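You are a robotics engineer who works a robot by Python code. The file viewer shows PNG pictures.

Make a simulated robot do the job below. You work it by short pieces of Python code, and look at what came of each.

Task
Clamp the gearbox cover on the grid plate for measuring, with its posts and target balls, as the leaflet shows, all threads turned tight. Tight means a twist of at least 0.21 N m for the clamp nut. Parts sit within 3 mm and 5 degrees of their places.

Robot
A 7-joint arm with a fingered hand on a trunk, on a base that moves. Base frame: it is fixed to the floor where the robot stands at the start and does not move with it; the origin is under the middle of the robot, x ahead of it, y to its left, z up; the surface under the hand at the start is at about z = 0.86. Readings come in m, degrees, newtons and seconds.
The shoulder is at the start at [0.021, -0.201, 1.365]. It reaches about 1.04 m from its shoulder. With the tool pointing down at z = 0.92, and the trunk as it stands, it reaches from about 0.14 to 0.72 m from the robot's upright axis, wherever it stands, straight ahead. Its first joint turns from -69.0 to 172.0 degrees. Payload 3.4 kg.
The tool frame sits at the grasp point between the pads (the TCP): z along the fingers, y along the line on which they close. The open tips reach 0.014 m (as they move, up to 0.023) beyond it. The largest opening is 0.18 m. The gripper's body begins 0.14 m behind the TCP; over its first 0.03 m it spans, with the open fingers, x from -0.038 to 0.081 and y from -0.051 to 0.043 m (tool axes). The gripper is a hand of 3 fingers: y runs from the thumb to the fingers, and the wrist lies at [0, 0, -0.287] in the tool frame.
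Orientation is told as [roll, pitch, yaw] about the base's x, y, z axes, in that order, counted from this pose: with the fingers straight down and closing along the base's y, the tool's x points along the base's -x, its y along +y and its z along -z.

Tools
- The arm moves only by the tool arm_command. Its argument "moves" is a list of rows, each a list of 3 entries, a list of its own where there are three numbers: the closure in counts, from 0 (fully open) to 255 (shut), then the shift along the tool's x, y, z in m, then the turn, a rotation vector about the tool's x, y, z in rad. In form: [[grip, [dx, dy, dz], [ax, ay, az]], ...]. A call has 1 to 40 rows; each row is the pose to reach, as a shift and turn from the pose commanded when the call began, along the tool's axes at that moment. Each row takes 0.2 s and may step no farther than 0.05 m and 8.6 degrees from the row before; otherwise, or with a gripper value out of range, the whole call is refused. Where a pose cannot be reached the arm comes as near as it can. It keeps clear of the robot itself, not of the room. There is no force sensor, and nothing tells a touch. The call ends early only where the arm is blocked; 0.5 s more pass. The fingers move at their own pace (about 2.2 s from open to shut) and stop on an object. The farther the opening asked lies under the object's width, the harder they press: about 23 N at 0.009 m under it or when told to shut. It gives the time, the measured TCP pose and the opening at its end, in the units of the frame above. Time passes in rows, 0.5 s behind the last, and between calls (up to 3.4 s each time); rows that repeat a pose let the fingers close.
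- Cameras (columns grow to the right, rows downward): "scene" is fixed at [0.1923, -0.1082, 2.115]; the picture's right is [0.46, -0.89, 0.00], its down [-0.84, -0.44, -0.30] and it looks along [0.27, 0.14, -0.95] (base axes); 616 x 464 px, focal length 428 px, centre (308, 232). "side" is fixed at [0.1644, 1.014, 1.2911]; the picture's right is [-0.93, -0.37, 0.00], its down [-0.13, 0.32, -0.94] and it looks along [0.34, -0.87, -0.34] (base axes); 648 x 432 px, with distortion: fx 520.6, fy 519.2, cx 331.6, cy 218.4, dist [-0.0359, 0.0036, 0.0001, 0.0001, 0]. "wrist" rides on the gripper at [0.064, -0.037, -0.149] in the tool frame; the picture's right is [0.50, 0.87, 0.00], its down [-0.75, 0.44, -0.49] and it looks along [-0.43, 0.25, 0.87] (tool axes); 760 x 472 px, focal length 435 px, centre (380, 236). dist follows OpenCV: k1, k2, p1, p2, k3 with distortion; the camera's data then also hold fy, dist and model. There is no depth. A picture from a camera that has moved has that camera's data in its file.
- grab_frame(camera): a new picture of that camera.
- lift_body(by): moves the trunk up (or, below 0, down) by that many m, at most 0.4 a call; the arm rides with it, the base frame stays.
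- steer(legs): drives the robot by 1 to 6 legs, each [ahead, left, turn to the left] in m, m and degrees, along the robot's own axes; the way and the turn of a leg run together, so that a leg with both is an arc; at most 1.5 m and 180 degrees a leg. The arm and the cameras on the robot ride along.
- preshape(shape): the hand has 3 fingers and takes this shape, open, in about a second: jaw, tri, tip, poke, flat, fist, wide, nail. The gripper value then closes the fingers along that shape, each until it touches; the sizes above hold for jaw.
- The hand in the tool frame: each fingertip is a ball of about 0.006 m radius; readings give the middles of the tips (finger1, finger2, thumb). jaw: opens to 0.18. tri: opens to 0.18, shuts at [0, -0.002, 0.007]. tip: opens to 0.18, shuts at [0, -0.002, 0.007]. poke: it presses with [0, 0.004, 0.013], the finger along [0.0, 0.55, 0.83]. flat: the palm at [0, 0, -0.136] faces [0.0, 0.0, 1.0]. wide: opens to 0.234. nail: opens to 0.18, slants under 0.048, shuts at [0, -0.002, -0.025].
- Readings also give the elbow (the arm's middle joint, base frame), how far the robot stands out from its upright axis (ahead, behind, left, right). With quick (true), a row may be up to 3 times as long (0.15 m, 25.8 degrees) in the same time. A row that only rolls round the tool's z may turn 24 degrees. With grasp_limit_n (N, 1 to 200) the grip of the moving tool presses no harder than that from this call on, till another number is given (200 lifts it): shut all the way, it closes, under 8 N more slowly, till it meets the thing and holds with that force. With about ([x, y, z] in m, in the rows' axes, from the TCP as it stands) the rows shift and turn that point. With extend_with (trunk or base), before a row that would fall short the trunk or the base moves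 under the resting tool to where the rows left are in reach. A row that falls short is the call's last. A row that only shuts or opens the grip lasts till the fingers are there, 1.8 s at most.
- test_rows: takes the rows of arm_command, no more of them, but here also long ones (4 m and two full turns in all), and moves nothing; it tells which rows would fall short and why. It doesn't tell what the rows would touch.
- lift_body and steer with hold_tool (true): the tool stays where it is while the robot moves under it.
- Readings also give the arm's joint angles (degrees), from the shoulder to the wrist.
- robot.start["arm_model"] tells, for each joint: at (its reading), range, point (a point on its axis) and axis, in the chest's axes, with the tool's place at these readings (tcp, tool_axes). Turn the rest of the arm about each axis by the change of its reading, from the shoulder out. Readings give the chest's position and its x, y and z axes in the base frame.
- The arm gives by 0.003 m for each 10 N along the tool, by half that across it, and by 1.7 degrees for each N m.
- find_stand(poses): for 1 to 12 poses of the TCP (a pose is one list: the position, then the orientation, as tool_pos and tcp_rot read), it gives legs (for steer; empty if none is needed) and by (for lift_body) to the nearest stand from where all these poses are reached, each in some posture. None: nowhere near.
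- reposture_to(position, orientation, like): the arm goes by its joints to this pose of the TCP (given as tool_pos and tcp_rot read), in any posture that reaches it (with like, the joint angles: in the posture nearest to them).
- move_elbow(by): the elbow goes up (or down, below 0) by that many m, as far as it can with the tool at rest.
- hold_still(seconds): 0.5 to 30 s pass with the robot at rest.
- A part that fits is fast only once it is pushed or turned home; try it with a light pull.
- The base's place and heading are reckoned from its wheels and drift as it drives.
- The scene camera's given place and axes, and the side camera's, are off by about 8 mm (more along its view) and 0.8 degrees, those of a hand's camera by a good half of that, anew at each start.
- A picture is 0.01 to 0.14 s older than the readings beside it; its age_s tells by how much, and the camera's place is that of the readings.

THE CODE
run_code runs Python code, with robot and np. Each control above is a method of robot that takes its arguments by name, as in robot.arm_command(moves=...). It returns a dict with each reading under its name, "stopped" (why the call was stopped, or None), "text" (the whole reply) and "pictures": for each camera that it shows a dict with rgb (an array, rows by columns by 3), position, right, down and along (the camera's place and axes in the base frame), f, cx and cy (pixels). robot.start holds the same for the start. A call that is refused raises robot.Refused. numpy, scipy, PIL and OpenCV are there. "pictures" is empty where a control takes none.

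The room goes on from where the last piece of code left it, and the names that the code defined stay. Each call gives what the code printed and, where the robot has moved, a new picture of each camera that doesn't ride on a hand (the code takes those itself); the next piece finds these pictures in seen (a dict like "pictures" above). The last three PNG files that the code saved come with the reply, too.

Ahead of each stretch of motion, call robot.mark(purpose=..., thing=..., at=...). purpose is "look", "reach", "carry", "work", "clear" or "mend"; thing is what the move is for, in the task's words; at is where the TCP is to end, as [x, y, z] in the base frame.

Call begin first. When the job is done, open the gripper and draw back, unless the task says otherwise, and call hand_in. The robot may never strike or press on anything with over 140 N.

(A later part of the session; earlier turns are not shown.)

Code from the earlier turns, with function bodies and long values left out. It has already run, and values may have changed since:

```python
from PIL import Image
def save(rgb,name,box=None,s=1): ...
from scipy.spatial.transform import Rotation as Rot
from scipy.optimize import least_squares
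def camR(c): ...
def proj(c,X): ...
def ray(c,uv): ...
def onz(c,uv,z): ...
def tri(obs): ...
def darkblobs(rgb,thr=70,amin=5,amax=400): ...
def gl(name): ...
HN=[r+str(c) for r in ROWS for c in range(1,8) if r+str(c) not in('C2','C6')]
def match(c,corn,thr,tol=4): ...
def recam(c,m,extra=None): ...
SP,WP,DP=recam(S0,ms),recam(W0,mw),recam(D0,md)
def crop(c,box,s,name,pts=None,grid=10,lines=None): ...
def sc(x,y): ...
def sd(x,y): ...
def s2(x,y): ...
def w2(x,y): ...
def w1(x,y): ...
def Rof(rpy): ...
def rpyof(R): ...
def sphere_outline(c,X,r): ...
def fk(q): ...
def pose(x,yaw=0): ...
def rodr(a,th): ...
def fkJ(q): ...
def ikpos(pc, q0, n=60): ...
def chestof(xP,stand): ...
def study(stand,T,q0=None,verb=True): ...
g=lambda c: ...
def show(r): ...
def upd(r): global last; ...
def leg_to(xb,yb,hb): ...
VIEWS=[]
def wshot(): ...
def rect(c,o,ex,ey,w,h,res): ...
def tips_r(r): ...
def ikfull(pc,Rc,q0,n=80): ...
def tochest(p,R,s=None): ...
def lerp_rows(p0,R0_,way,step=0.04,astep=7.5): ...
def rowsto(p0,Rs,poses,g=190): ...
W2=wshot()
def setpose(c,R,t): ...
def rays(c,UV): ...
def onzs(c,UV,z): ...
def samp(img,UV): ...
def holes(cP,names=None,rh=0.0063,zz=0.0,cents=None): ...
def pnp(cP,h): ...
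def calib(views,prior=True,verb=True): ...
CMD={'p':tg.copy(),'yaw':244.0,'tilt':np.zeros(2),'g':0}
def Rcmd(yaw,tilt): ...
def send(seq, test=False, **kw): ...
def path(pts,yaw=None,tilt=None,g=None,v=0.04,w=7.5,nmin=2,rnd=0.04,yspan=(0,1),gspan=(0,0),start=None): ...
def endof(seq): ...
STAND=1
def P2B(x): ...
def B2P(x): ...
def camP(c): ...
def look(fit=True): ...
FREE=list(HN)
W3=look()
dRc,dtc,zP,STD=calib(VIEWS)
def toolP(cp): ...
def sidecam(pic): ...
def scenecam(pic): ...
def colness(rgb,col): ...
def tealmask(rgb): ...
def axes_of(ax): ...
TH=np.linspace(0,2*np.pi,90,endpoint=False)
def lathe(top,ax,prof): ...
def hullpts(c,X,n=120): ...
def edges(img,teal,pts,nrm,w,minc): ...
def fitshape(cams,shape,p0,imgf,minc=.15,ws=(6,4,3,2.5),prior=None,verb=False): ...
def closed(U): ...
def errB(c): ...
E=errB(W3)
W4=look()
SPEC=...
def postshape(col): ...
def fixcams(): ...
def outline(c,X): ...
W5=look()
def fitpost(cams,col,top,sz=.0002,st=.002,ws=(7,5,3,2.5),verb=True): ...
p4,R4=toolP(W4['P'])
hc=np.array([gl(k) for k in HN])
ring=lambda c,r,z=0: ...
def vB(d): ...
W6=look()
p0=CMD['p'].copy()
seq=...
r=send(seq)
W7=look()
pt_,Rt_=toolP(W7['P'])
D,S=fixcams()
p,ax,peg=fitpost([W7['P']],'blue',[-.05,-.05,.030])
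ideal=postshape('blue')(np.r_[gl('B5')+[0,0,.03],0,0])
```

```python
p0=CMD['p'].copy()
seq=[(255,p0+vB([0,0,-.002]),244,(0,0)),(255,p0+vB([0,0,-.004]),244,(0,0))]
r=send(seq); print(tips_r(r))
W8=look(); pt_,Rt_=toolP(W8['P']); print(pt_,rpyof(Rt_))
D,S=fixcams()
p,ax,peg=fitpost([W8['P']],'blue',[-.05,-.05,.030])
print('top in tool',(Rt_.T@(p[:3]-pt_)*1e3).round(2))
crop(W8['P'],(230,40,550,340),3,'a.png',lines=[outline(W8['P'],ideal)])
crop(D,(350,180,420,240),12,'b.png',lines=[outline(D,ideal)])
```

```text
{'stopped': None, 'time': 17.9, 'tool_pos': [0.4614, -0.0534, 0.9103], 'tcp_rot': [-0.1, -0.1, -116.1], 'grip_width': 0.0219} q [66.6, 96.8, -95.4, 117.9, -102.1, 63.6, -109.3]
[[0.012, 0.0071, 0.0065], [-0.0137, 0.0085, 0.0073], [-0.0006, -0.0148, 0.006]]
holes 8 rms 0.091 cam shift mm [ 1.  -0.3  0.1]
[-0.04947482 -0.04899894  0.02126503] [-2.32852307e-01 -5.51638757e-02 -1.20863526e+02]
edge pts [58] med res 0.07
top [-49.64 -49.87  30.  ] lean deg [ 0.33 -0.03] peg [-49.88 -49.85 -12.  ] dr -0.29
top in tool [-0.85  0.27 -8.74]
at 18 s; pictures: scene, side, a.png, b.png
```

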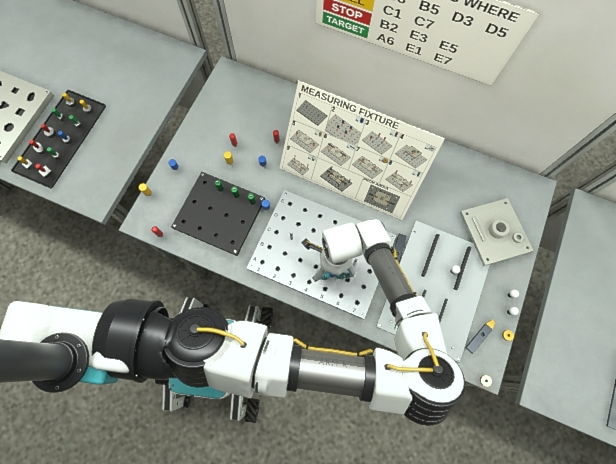

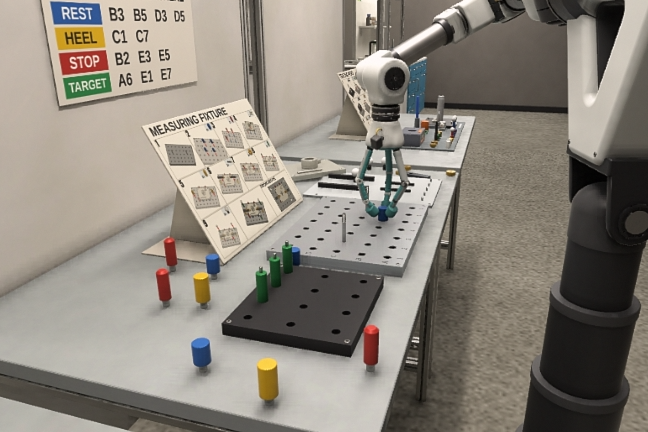

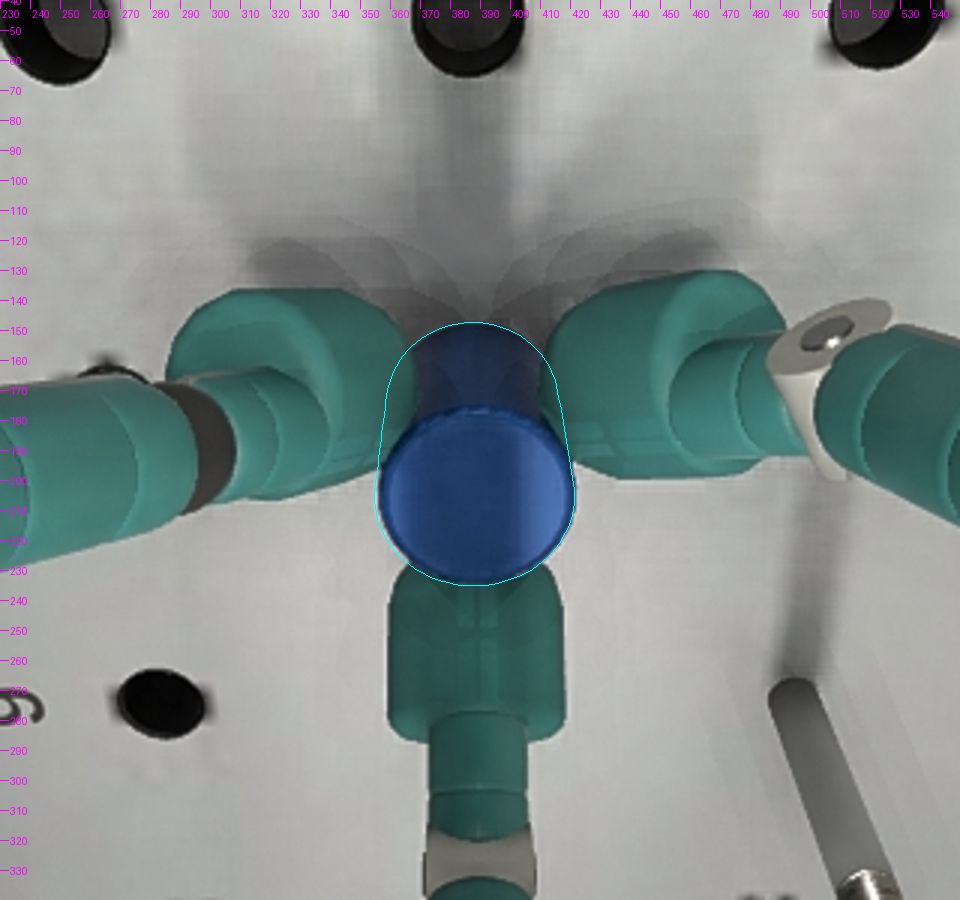

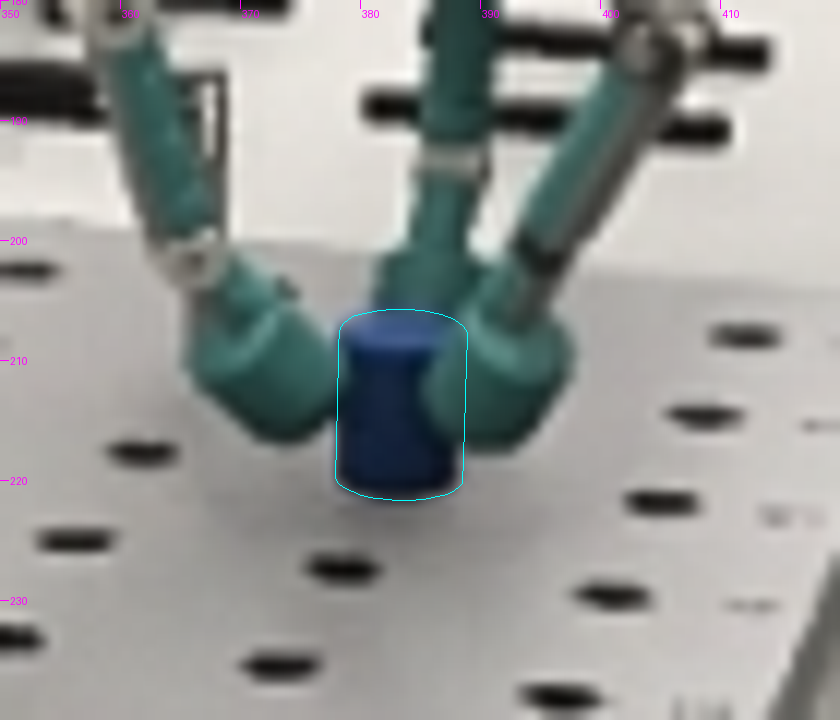

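```python
p0=CMD['p'].copy()
seq=[(255,p0+vB([0,0,.004]),244,(0,0)),(255,p0+vB([0,0,.0078]),244,(0,0))]
r=send(seq); print(tips_r(r))
W9=look(); pt_,Rt_=toolP(W9['P']); print(pt_,rpyof(Rt_))
D,S=fixcams()
p,ax,peg=fitpost([W9['P']],'blue',[-.05,-.05,.030])
print('top in tool',(Rt_.T@(p[:3]-pt_)*1e3).round(2))
crop(W9['P'],(230,40,550,340),3,'a.png',lines=[outline(W9['P'],ideal)])
crop(D,(350,180,420,240),12,'b.png',lines=[outline(D,ideal)])
```

```text
{'stopped': None, 'time': 18.7, 'tool_pos': [0.4619, -0.0539, 0.9111], 'tcp_rot': [-0.3, -0.2, -116.1], 'grip_width': 0.0214} q [66.6, 97.0, -95.1, 118.1, -101.9, 64.0, -109.4]
[[0.0139, 0.0078, 0.0075], [-0.0137, 0.0085, 0.0073], [-0.0006, -0.0148, 0.006]]
holes 9 rms 0.106 cam shift mm [-0.3  0.1 -2. ]
[-0.04908459 -0.04934645  0.02270499] [-3.89309259e-01 -8.19696203e-02 -1.20838229e+02]
edge pts [58] med res 0.06
top [-48.91 -50.31  30.  ] lean deg [ 1.54 -0.43] peg [-50.04 -50.   -11.98] dr -0.26
top in tool [-0.75  0.59 -7.3 ]
at 19 s; pictures: scene, side, a.png, b.png
```

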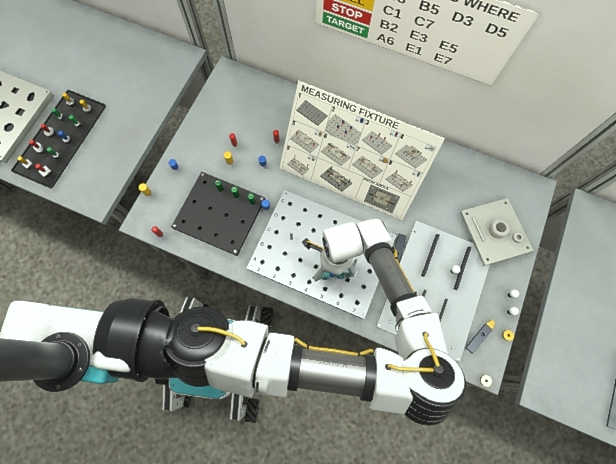

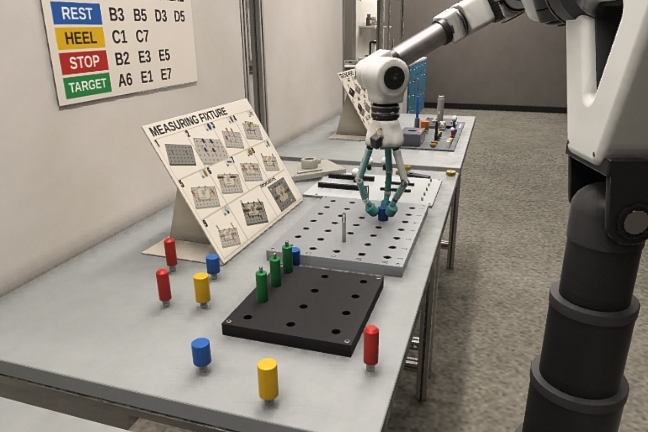

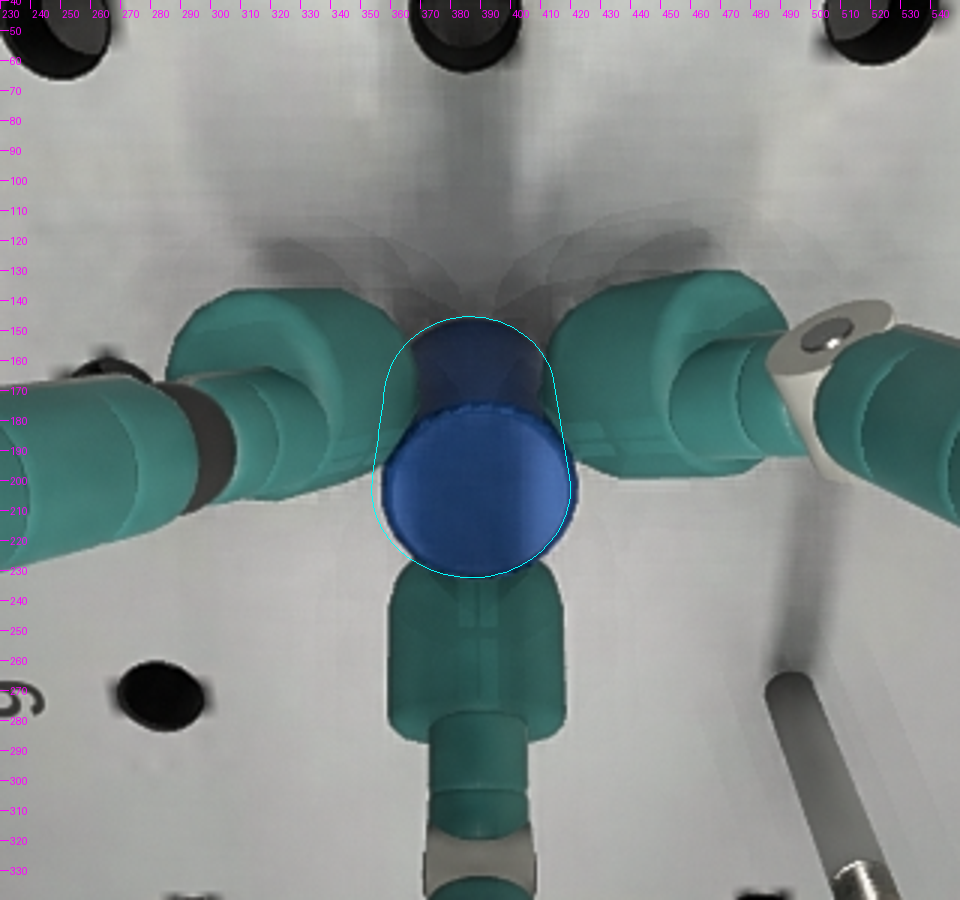

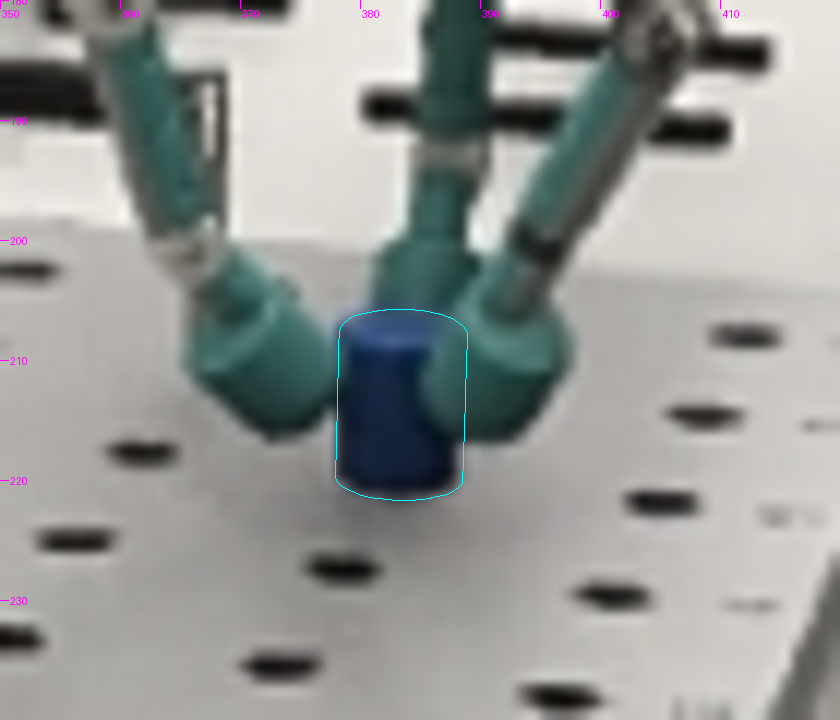

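```python
GC=np.array([-.00075,.0004,0]); PEG=.013
FREE.remove('B5')
def row(g=None,d=(0,0,0),base=None):
    b=base or CMD; return (b['g'] if g is None else g,np.array(b['p'])+vB(d),b['yaw'],b['tilt'])
def gfor(w): return int(round(255*(1-(w-.0)/.18)))-2
def cmdP(x): return P2B(x)+E
def run(seq,**kw):
    t=send(seq,test=True)
    if 'every row is in reach' not in t: raise RuntimeError(t)
    return send(seq,**kw)
def leave_to(xP,zc,yaw,g,thing,at,gopen=None,pre=None,via=None):
    # let go, rise to zc, go over to hover point xP
    robot.mark(purpose='clear',thing=thing[0],at=(CMD['p']+[0,0,.05]).round(3).tolist())
    seq=list(pre or []); b=endof(seq) if seq else dict(CMD)
    seq.append(row(gopen or g,base=b)); 
    run(seq)
    robot.mark(purpose='reach',thing=thing[1],at=P2B(at).round(3).tolist())
    a=CMD['p'].copy(); a[2]=cmdP([0,0,zc])[2]; b=cmdP([xP[0],xP[1],max(zc,xP[2])])
    pts=[a]+[cmdP(v) for v in (via or [])]+([b] if xP[2]<zc-.003 else [])+[cmdP(xP)]
    return run(path(pts,yaw=yaw,g=g,yspan=(.25,.9),gspan=(.3,.3)))
def seepost(col,top,name='a.png'):
    c=look(); pt_,Rt_=toolP(c['P']); p,ax,peg=fitpost([c['P']],col,top,st=.0003,ws=(10,7,5,3,2.5))
    d=p[:3]-(pt_+Rt_@GC); print('tool',(pt_*1e3).round(1),'post top - tool',(d*1e3).round(2))
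    crop(c['P'],(150,0,630,340),2.5,name,lines=[outline(c['P'],postshape(col)(p))],grid=20)
    return d
leave_to([.065,.2139,.062],.09,252,192,('rest post in B5','rest post (blue)'),[.065,.2139,.017],pre=[row(d=(-.0005,0,-.005))])
d=seepost('blue',[.065,.2139,.023])
D,S=fixcams(); crop(D,(350,180,420,240),12,'b.png',lines=[outline(D,ideal)])
```

```text
{'stopped': None, 'time': 20.1, 'tool_pos': [0.4615, -0.053, 0.9072], 'tcp_rot': [-0.2, -0.1, -116.1], 'grip_width': 0.0434} q [66.1, 96.7, -95.4, 117.9, -102.3, 63.3, -109.1]
{'stopped': None, 'time': 23.2, 'tool_pos': [0.5549, 0.2186, 0.9523], 'tcp_rot': [-0.2, 0.2, -108.3], 'grip_width': 0.0429} q [74.1, 55.1, -86.7, 104.3, -101.5, 82.5, -91.5]
holes 14 rms 0.068 cam shift mm [0.9 0.8 0.6]
edge pts [109] med res 0.15
top [ 64.86 213.83  23.  ] lean deg [-0.59 -0.21] peg [ 65.3  213.99 -18.99] dr -0.22
tool [ 65.  215.1  63. ] post top - tool [ -0.17  -0.38 -40.04]
at 23 s; pictures: scene, side, a.png, b.png
```

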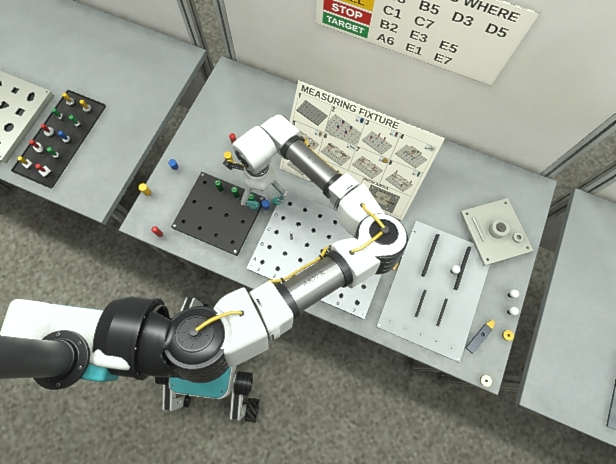

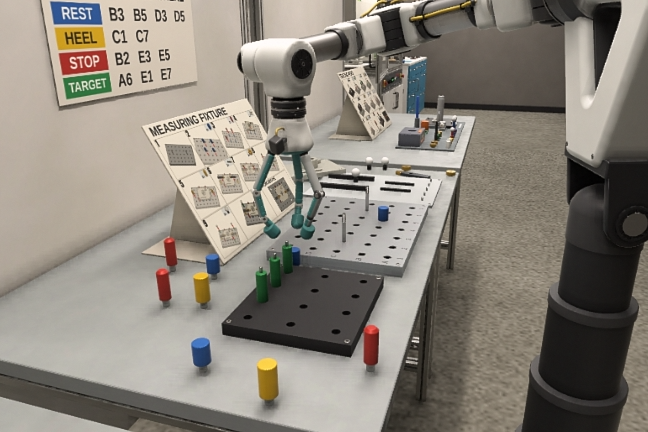

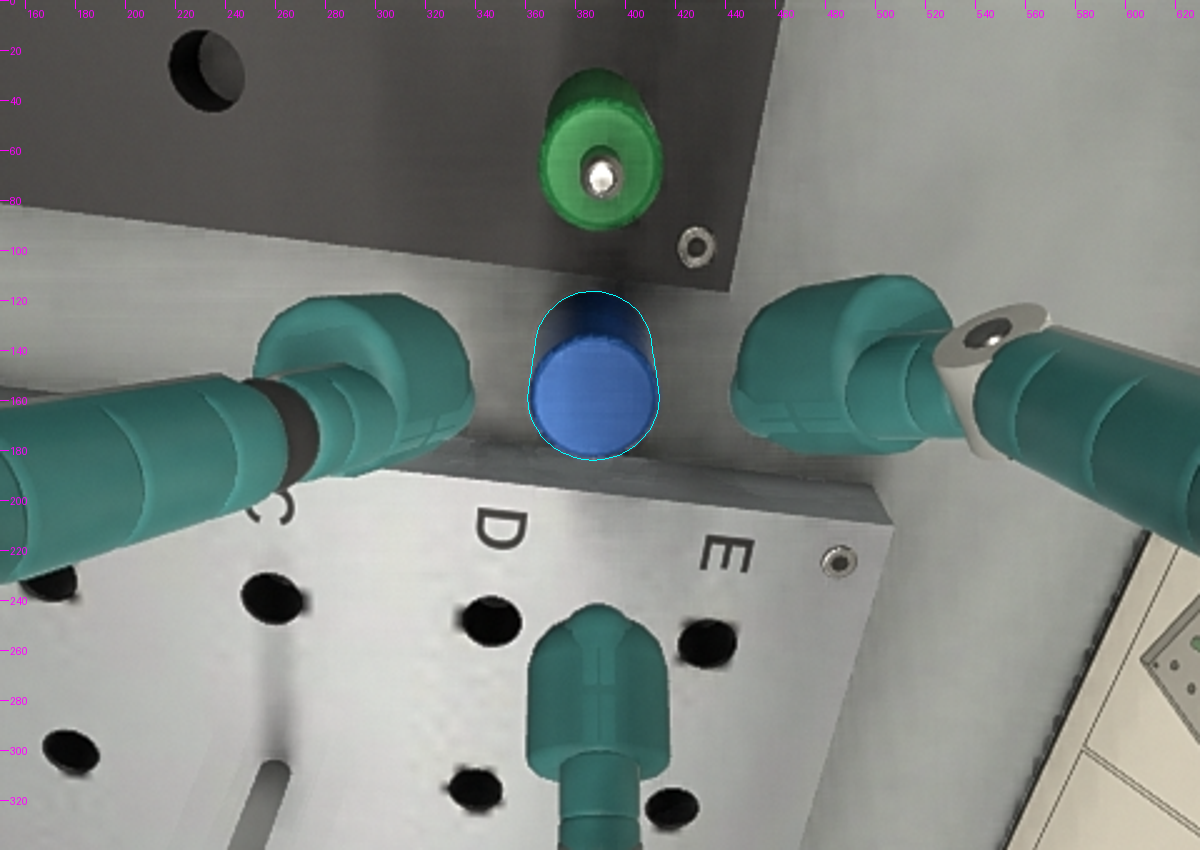

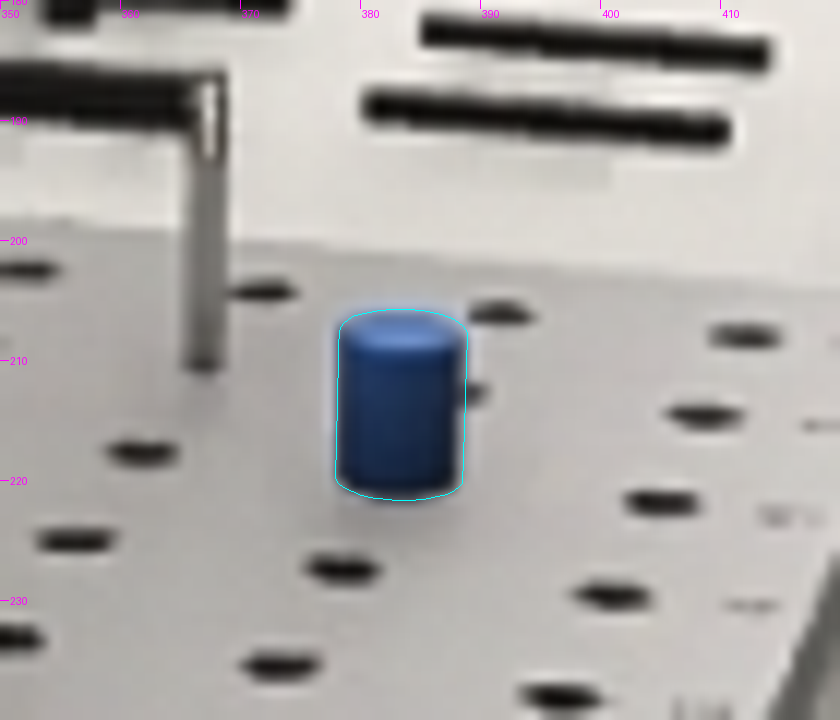

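```python
HELD={}
def grasp_carry(d,col,depth,hole,zc,yaw=None,via=None,lim=15,thing='',gap=.007):
    tgt=CMD['p']+vB([d[0],d[1],d[2]-depth])
    seq=path([tgt],nmin=4); seq+=[seq[-1],(255,*seq[-1][1:])]
    r=run(seq,grasp_limit_n=lim)
    w=r['grip_width']
    if not (2*SPEC[col]['r']-.006<w<2*SPEC[col]['r']+.002): raise RuntimeError('width %s'%w)
    HELD.update(col=col,depth=depth,hole=hole)
    zseat=SPEC[col]['h']-depth; h=gl(hole)
    robot.mark(purpose='carry',thing=thing+' to '+hole,at=P2B(h+[0,0,zseat]).round(3).tolist())
    a=CMD['p'].copy(); a[2]=cmdP([0,0,zc])[2]
    run(path([a]+[cmdP(v) for v in (via or [])]+[cmdP(h+[0,0,zc]),cmdP(h+[0,0,zseat+PEG+gap])],yaw=yaw,yspan=(.2,.85)))
    return seeheld()
def seeheld():
    col=HELD['col']; c=look(); pt_,Rt_=toolP(c['P'])
    p,ax,peg=fitpost([c['P']],col,pt_+Rt_@(GC+[0,0,-HELD['depth']]))
    peg=p[:3]-ax*(SPEC[col]['h']+PEG); off=gl(HELD['hole'])-peg
    print('tool',(pt_*1e3).round(1),'top in tool',(Rt_.T@(p[:3]-pt_)*1e3).round(2),'hole-peg',(off*1e3).round(2))
    D,S=fixcams(); X=postshape(col)(p); u=proj(D,p[:3])[0].astype(int)
    a=crop(c['P'],(250,60,530,300),3.5,None,lines=[outline(c['P'],X),proj(c['P'],ring(gl(HELD['hole']),.0065))],grid=20)
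    b=crop(D,(u[0]-25,u[1]-22,u[0]+25,u[1]+48),12,None,lines=[outline(D,X)])
    im=Image.new('RGB',(a.width+b.width,max(a.height,b.height))); im.paste(a,(0,0)); im.paste(b,(a.width,0)); im.save('a.png')
    HELD.update(off=off,top=p[:3],ax=ax); return off
off=grasp_carry(d,'blue',.007,'D5',.088,thing='rest post')
```

```text
{'stopped': None, 'time': 25.9, 'tool_pos': [0.5548, 0.2165, 0.903], 'tcp_rot': [-0.2, 0.2, -108.3], 'grip_width': 0.0214} q [70.0, 53.9, -88.2, 101.5, -104.9, 78.1, -92.2]
{'stopped': None, 'time': 29.1, 'tool_pos': [0.5605, -0.0466, 0.9325], 'tcp_rot': [-0.1, -0.2, -107.8], 'grip_width': 0.0212} q [66.0, 87.8, -86.2, 103.6, -96.4, 70.8, -124.7]
holes 8 rms 0.101 cam shift mm [-0.   1.8  0.5]
edge pts [58] med res 0.08
top [ 51.35 -51.63  51.24] lean deg [ 2.61 -0.9 ] peg [ 49.43 -50.97   9.29] dr -0.12
tool [ 49.5 -51.   44.2] top in tool [ 0.08  1.92 -7.01] hole-peg [ 0.61  0.95 -8.29]
at 29 s; pictures: scene, side, a.png
```

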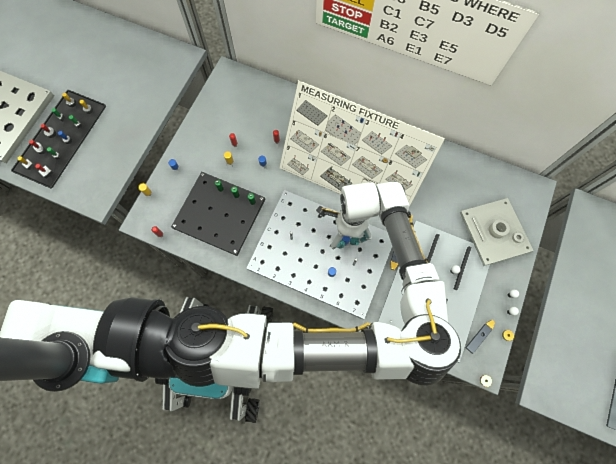

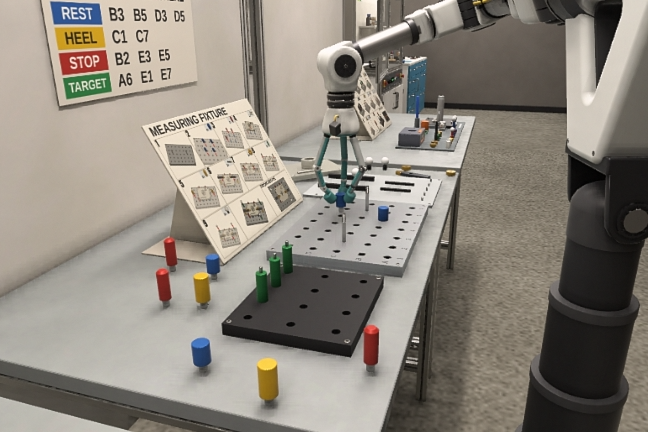

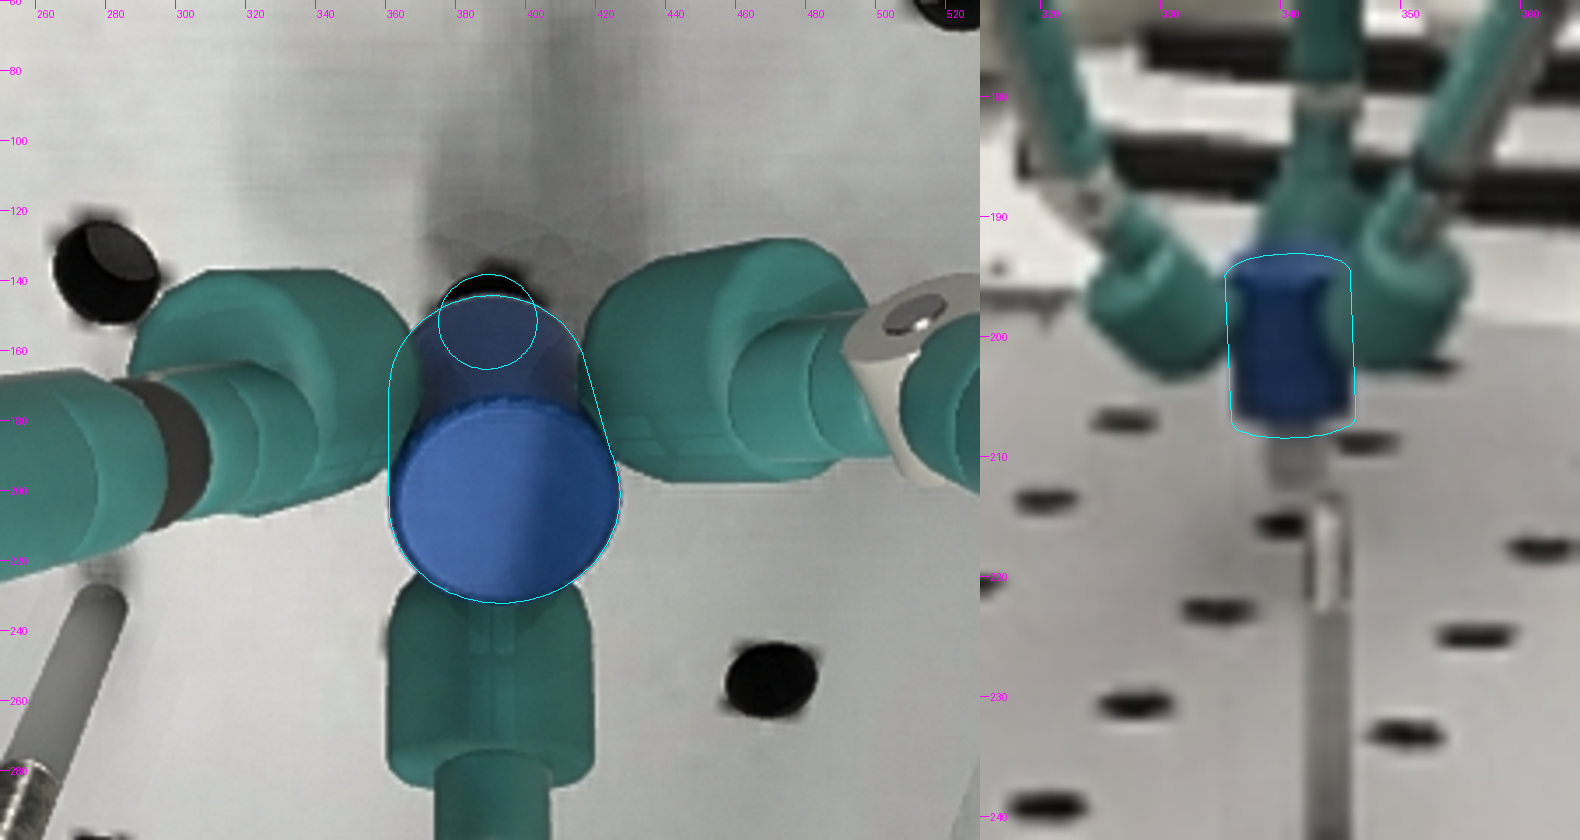

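```python
HELD['depth']=.0083; off=seeheld()
def insert(press=.004,thing='',k=.85):
    col=HELD['col']; ax=HELD['ax']; off=HELD['off']; L=SPEC[col]['h']+PEG-HELD['depth']
    rv=np.cross(ax,[0,0,1.])*k; rvB=vB(rv); tilt=CMD['tilt']+np.degrees(rvB[:2])
    comp=np.cross(rv,ax*L)   # TCP shift that keeps the peg in place
    lat=np.array([off[0],off[1],0])+comp; gap=-off[2]
    robot.mark(purpose='work',thing=thing+' into '+HELD['hole'],at=(CMD['p']+vB(lat+[0,0,-gap-PEG])).round(3).tolist())
    zs=[-gap*.35,-gap*.8,-gap-.002,-gap-.007,-gap-PEG,-gap-PEG-press]
    seq=[(255,CMD['p']+vB(lat+[0,0,z]),CMD['yaw'],tilt) for z in zs]
    r=run(seq); c=look(); pt_,Rt_=toolP(c['P']); h=gl(HELD['hole'])
    p,ax,peg=fitpost([c['P']],col,h+[0,0,SPEC[col]['h']]); print('tool',(pt_*1e3).round(1),'seat would be',round((SPEC[col]['h']-HELD['depth'])*1e3,1))
    D,S=fixcams(); X=postshape(col)(np.r_[h+[0,0,SPEC[col]['h']],0,0]); u=proj(D,p[:3])[0].astype(int)
    a=crop(c['P'],(250,60,530,300),3.5,None,lines=[outline(c['P'],X)],grid=20)
    b=crop(D,(u[0]-25,u[1]-22,u[0]+25,u[1]+48),12,None,lines=[outline(D,X)])
    im=Image.new('RGB',(a.width+b.width,max(a.height,b.height))); im.paste(a,(0,0)); im.paste(b,(a.width,0)); im.save('b.png')
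insert(thing='rest post')
```

```text
holes 8 rms 0.1 cam shift mm [-0.   1.8  0.5]
edge pts [59] med res 0.11
top [ 51.21 -51.    52.54] lean deg [ 2.52 -0.77] peg [ 49.36 -50.43  10.59] dr -0.22
tool [ 49.5 -51.   44.2] top in tool [ 0.6   1.55 -8.31] hole-peg [ 0.68  0.42 -9.59]
{'stopped': None, 'time': 30.6, 'tool_pos': [0.5618, -0.045, 0.916], 'tcp_rot': [2.6, 0.3, -107.9], 'grip_width': 0.0236} q [64.1, 87.4, -86.9, 104.4, -99.6, 66.5, -122.2]
edge pts [57] med res 0.17
top [ 52.77 -56.82  30.  ] lean deg [ 1.36 -3.65] peg [ 51.77 -54.15 -11.9 ] dr 0.97
tool [ 49.  -48.7  26.5] seat would be 21.7
at 31 s; pictures: scene, side, a.png, b.png
```

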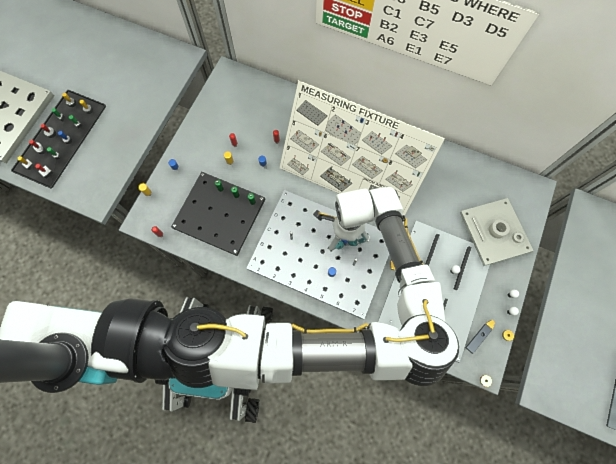

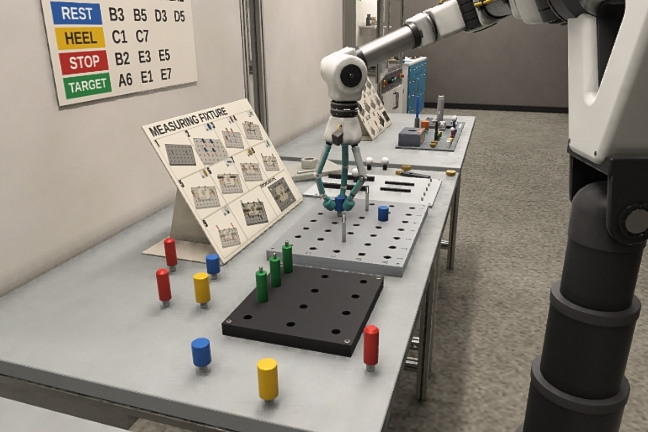

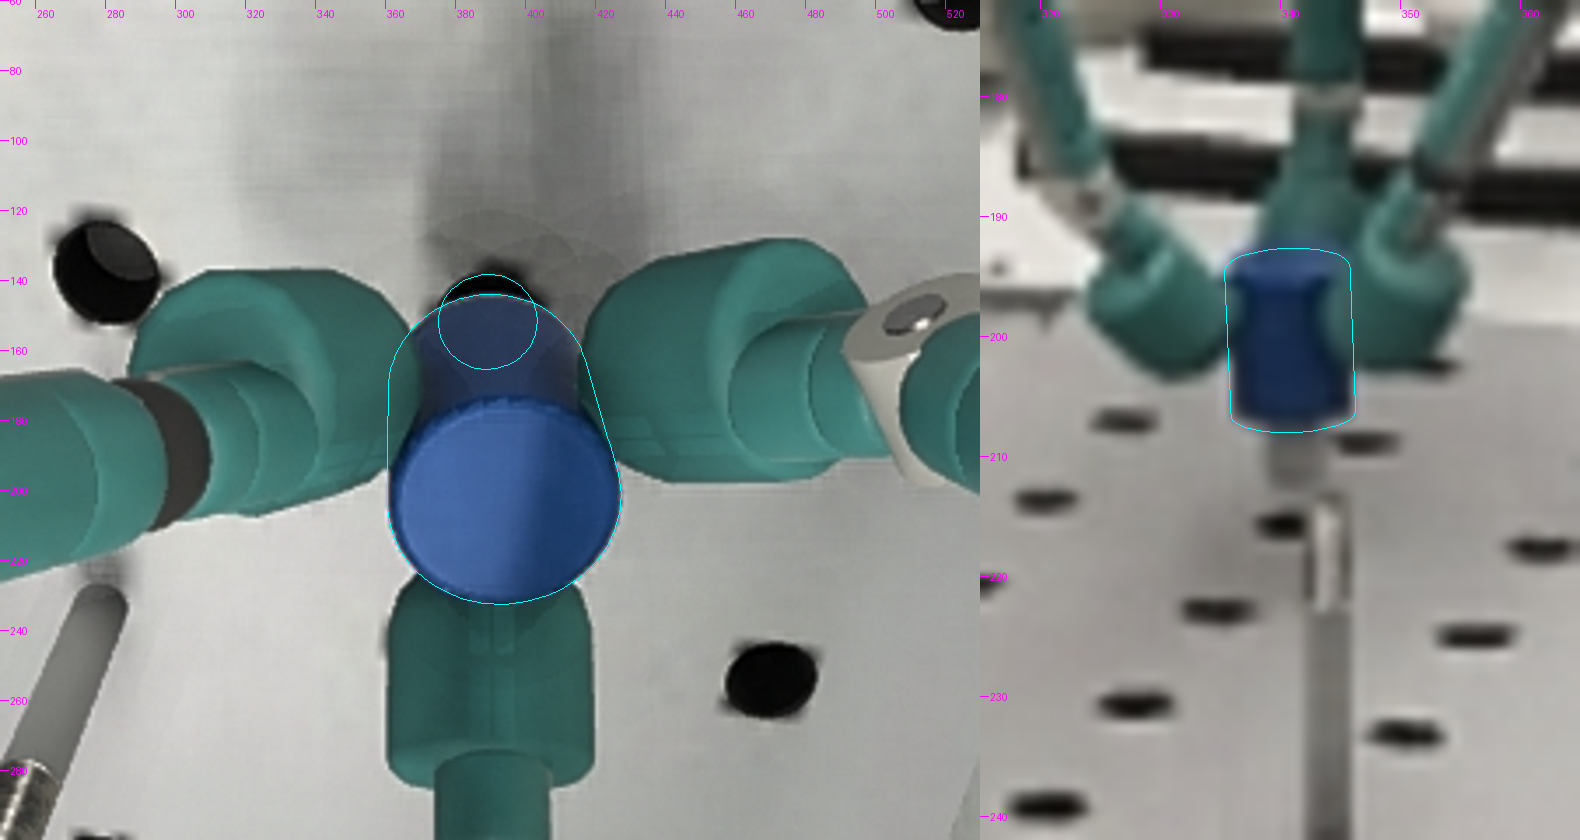

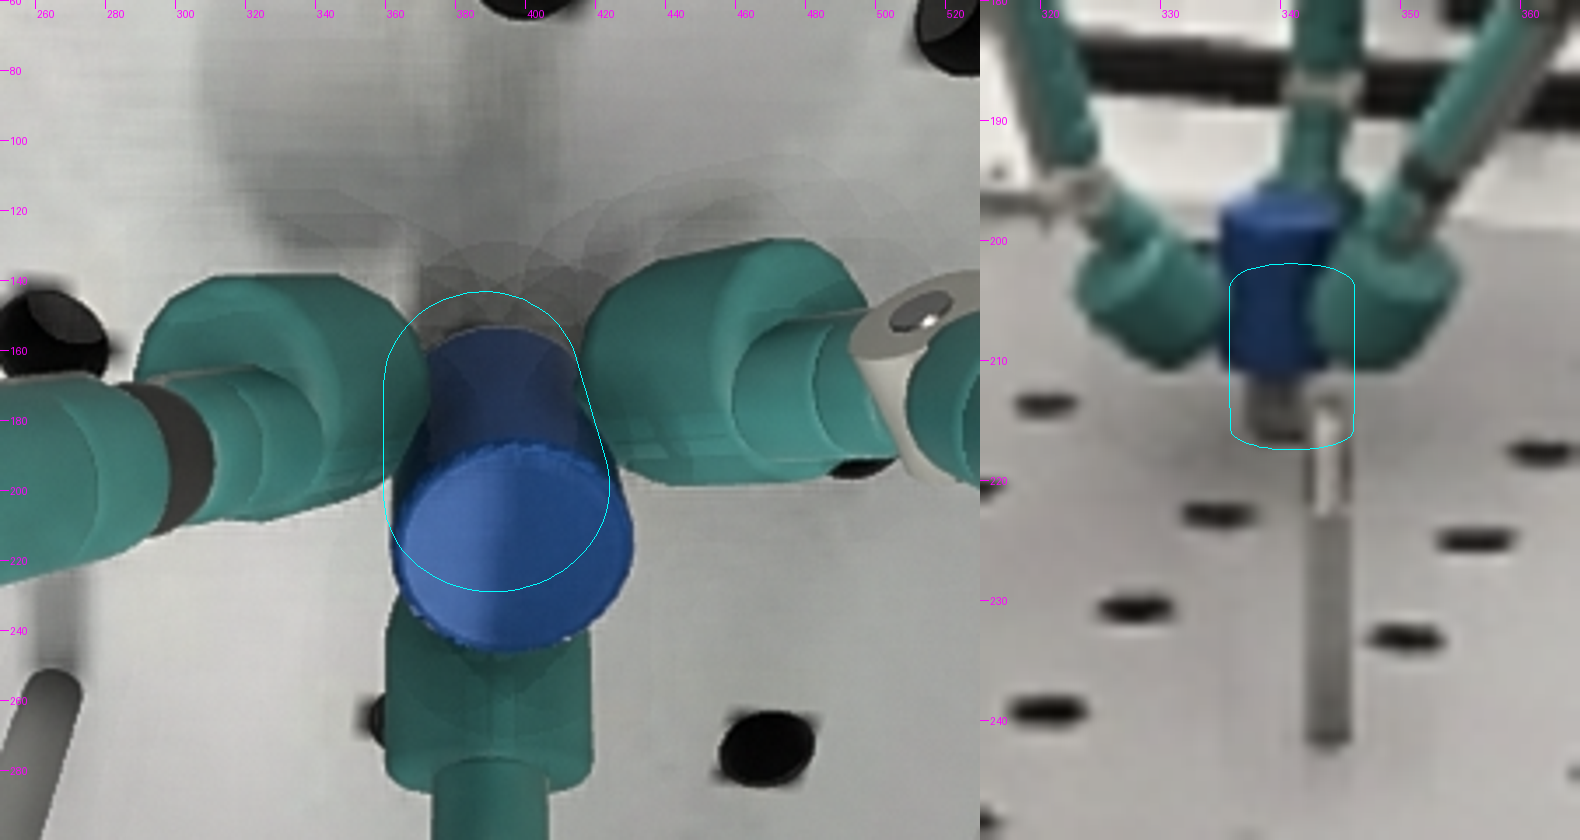

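```python
def pnp2(cP,c0,h):
    L=np.array([gl(k) for k in h]); U=np.array([v[0] for v in h.values()]); R=camR(c0); t=np.array(c0['position'])
    f=lambda p:np.r_[(proj(setpose(c0,Rot.from_rotvec(p[3:]*1e-3).as_matrix()@R,t+p[:3]*1e-3),L)-U).ravel()/.15,p[:3]/3.,p[3:]/3.5]
    r=least_squares(f,np.zeros(6),loss='soft_l1',f_scale=1.5)
    return setpose(c0,Rot.from_rotvec(r.x[3:]*1e-3).as_matrix()@R,t+r.x[:3]*1e-3),np.sqrt((r.fun[:-6]**2).mean())*.15
def locate(c):
    cp=c['P0']=camP(c); c['P']=cp; c['h']={}
    h=holes(cp,FREE)
    if len(h)>=2:
        cp,e=pnp2(cp,c['P0'],h); h=holes(cp,FREE) or h; cp,e=pnp2(cp,c['P0'],h); c['h']=h; c['P']=cp
        print('holes',len(h),'rms',round(e,3),'tool shift mm',((toolP(cp)[0]-toolP(c['P0'])[0])*1e3).round(1))
    else: print('no holes')
def look(fit=True):
    c=wshot(); c['stand']=STAND; c['cmd']=dict(CMD); locate(c); return c
c=VIEWS[-1]; locate(c); pt_,Rt_=toolP(c['P']); print(pt_,rpyof(Rt_))
p,ax,peg=fitpost([c['P']],'blue',[.052,-.05,.043]); print((Rt_.T@(p[:3]-pt_)*1e3).round(2))
HELD['depth']=-(Rt_.T@(p[:3]-pt_))[2]
robot.mark(purpose='mend',thing='rest post into D5',at=(CMD['p']+[0,0,.012]).round(3).tolist())
run([row(d=(0,0,.006)),row(d=(0,0,.012))])
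off=seeheld()
```

```text
holes 5 rms 0.079 tool shift mm [1.9 0.7 0.3]
[ 0.05095628 -0.04801435  0.02683476] [   2.50011674    0.37972536 -112.52727876]
edge pts [57] med res 0.09
top [ 52.72 -49.18  43.  ] lean deg [-0.12 -0.9 ] peg [ 52.81 -48.52   1.01] dr -0.16
[ -0.29   2.78 -16.06]
{'stopped': None, 'time': 31.5, 'tool_pos': [0.5617, -0.0451, 0.918], 'tcp_rot': [2.4, 0.2, -107.7], 'grip_width': 0.0232} q [64.2, 87.7, -86.5, 104.9, -99.4, 67.3, -122.3]
holes 5 rms 0.087 tool shift mm [ 0.7  1.8 -1.3]
edge pts [58] med res 0.07
top [ 52.7  -49.35  45.12] lean deg [ 0.02 -0.89] peg [ 52.68 -48.69   3.12] dr -0.31
tool [ 50.8 -49.1  29.1] top in tool [  0.6    2.46 -15.98] hole-peg [-2.68 -1.32 -2.12]
at 32 s; pictures: scene, side, a.png
```

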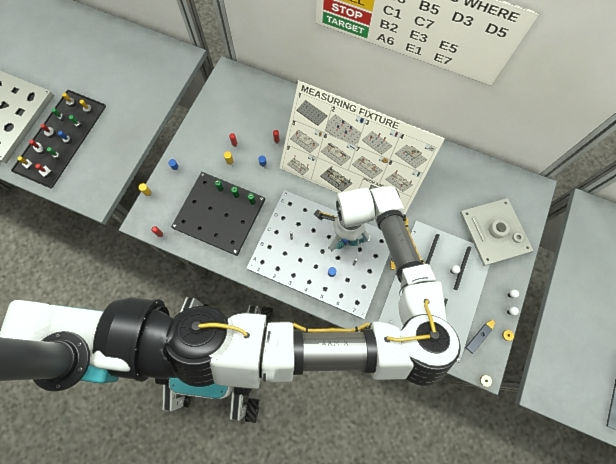

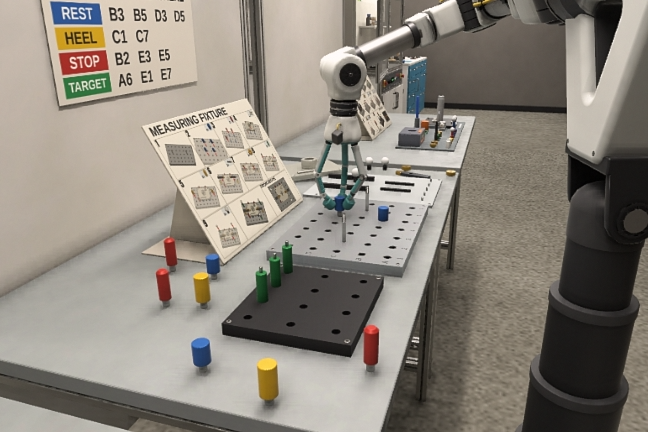

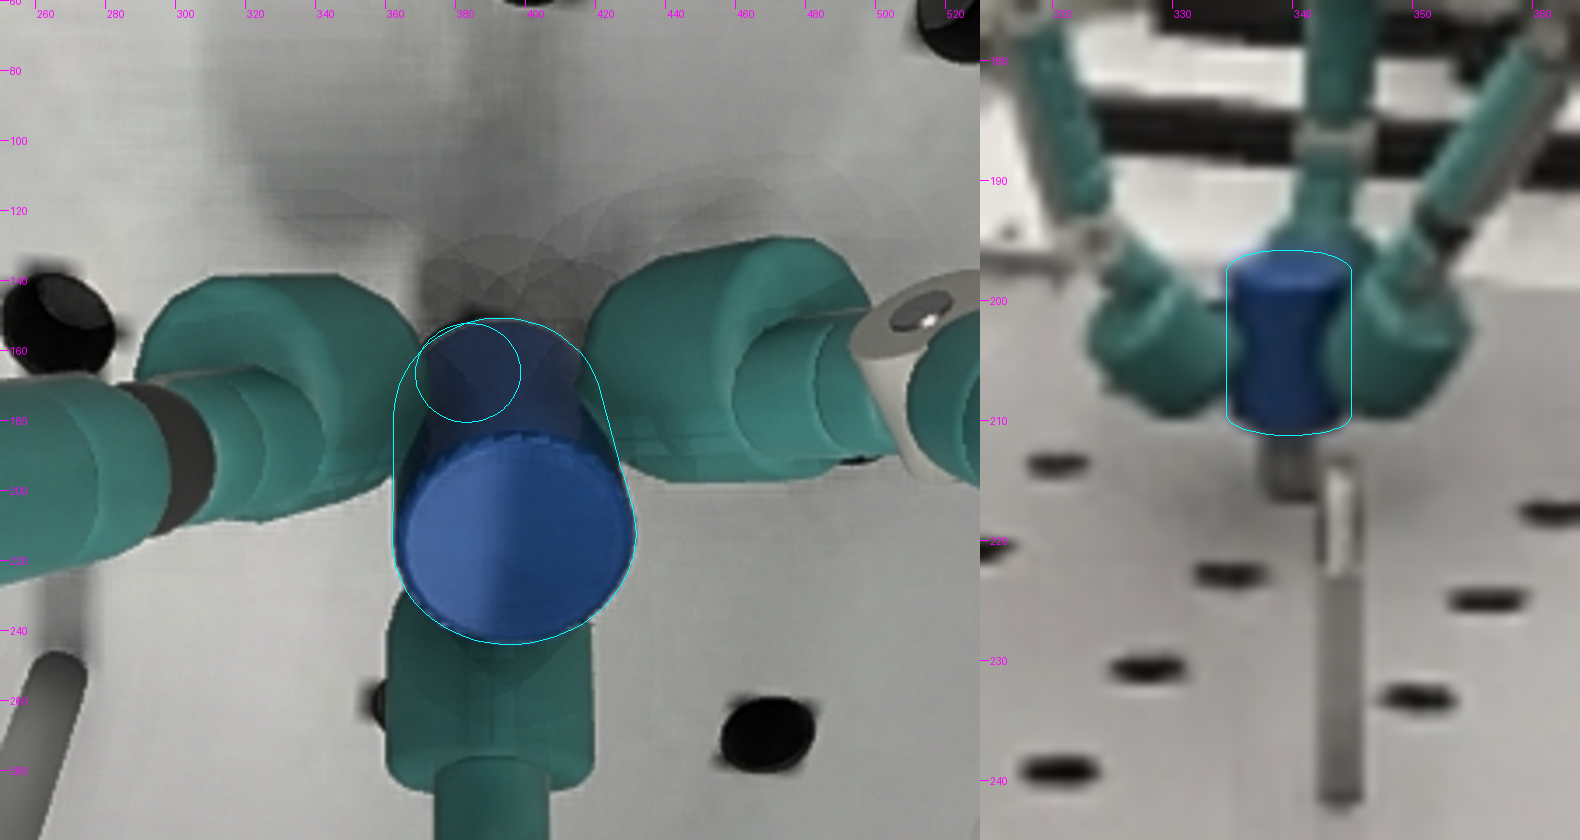

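```python
run([row(d=(-.0027,-.0011,-.0005))])
off=seeheld()
```

```text
{'stopped': None, 'time': 32.3, 'tool_pos': [0.5572, -0.0462, 0.9173], 'tcp_rot': [2.4, 0.2, -107.7], 'grip_width': 0.0232} q [64.1, 88.2, -86.6, 105.4, -99.5, 67.1, -122.2]
holes 6 rms 0.144 tool shift mm [ 0.8  0.5 -0.3]
edge pts [58] med res 0.08
top [ 49.78 -50.08  45.3 ] lean deg [-0.42 -0.82] peg [ 50.09 -49.49   3.31] dr -0.3
tool [ 47.9 -49.9  29.2] top in tool [  0.64   2.41 -15.98] hole-peg [-0.1  -0.53 -2.31]
at 32 s; pictures: scene, side, a.png
```

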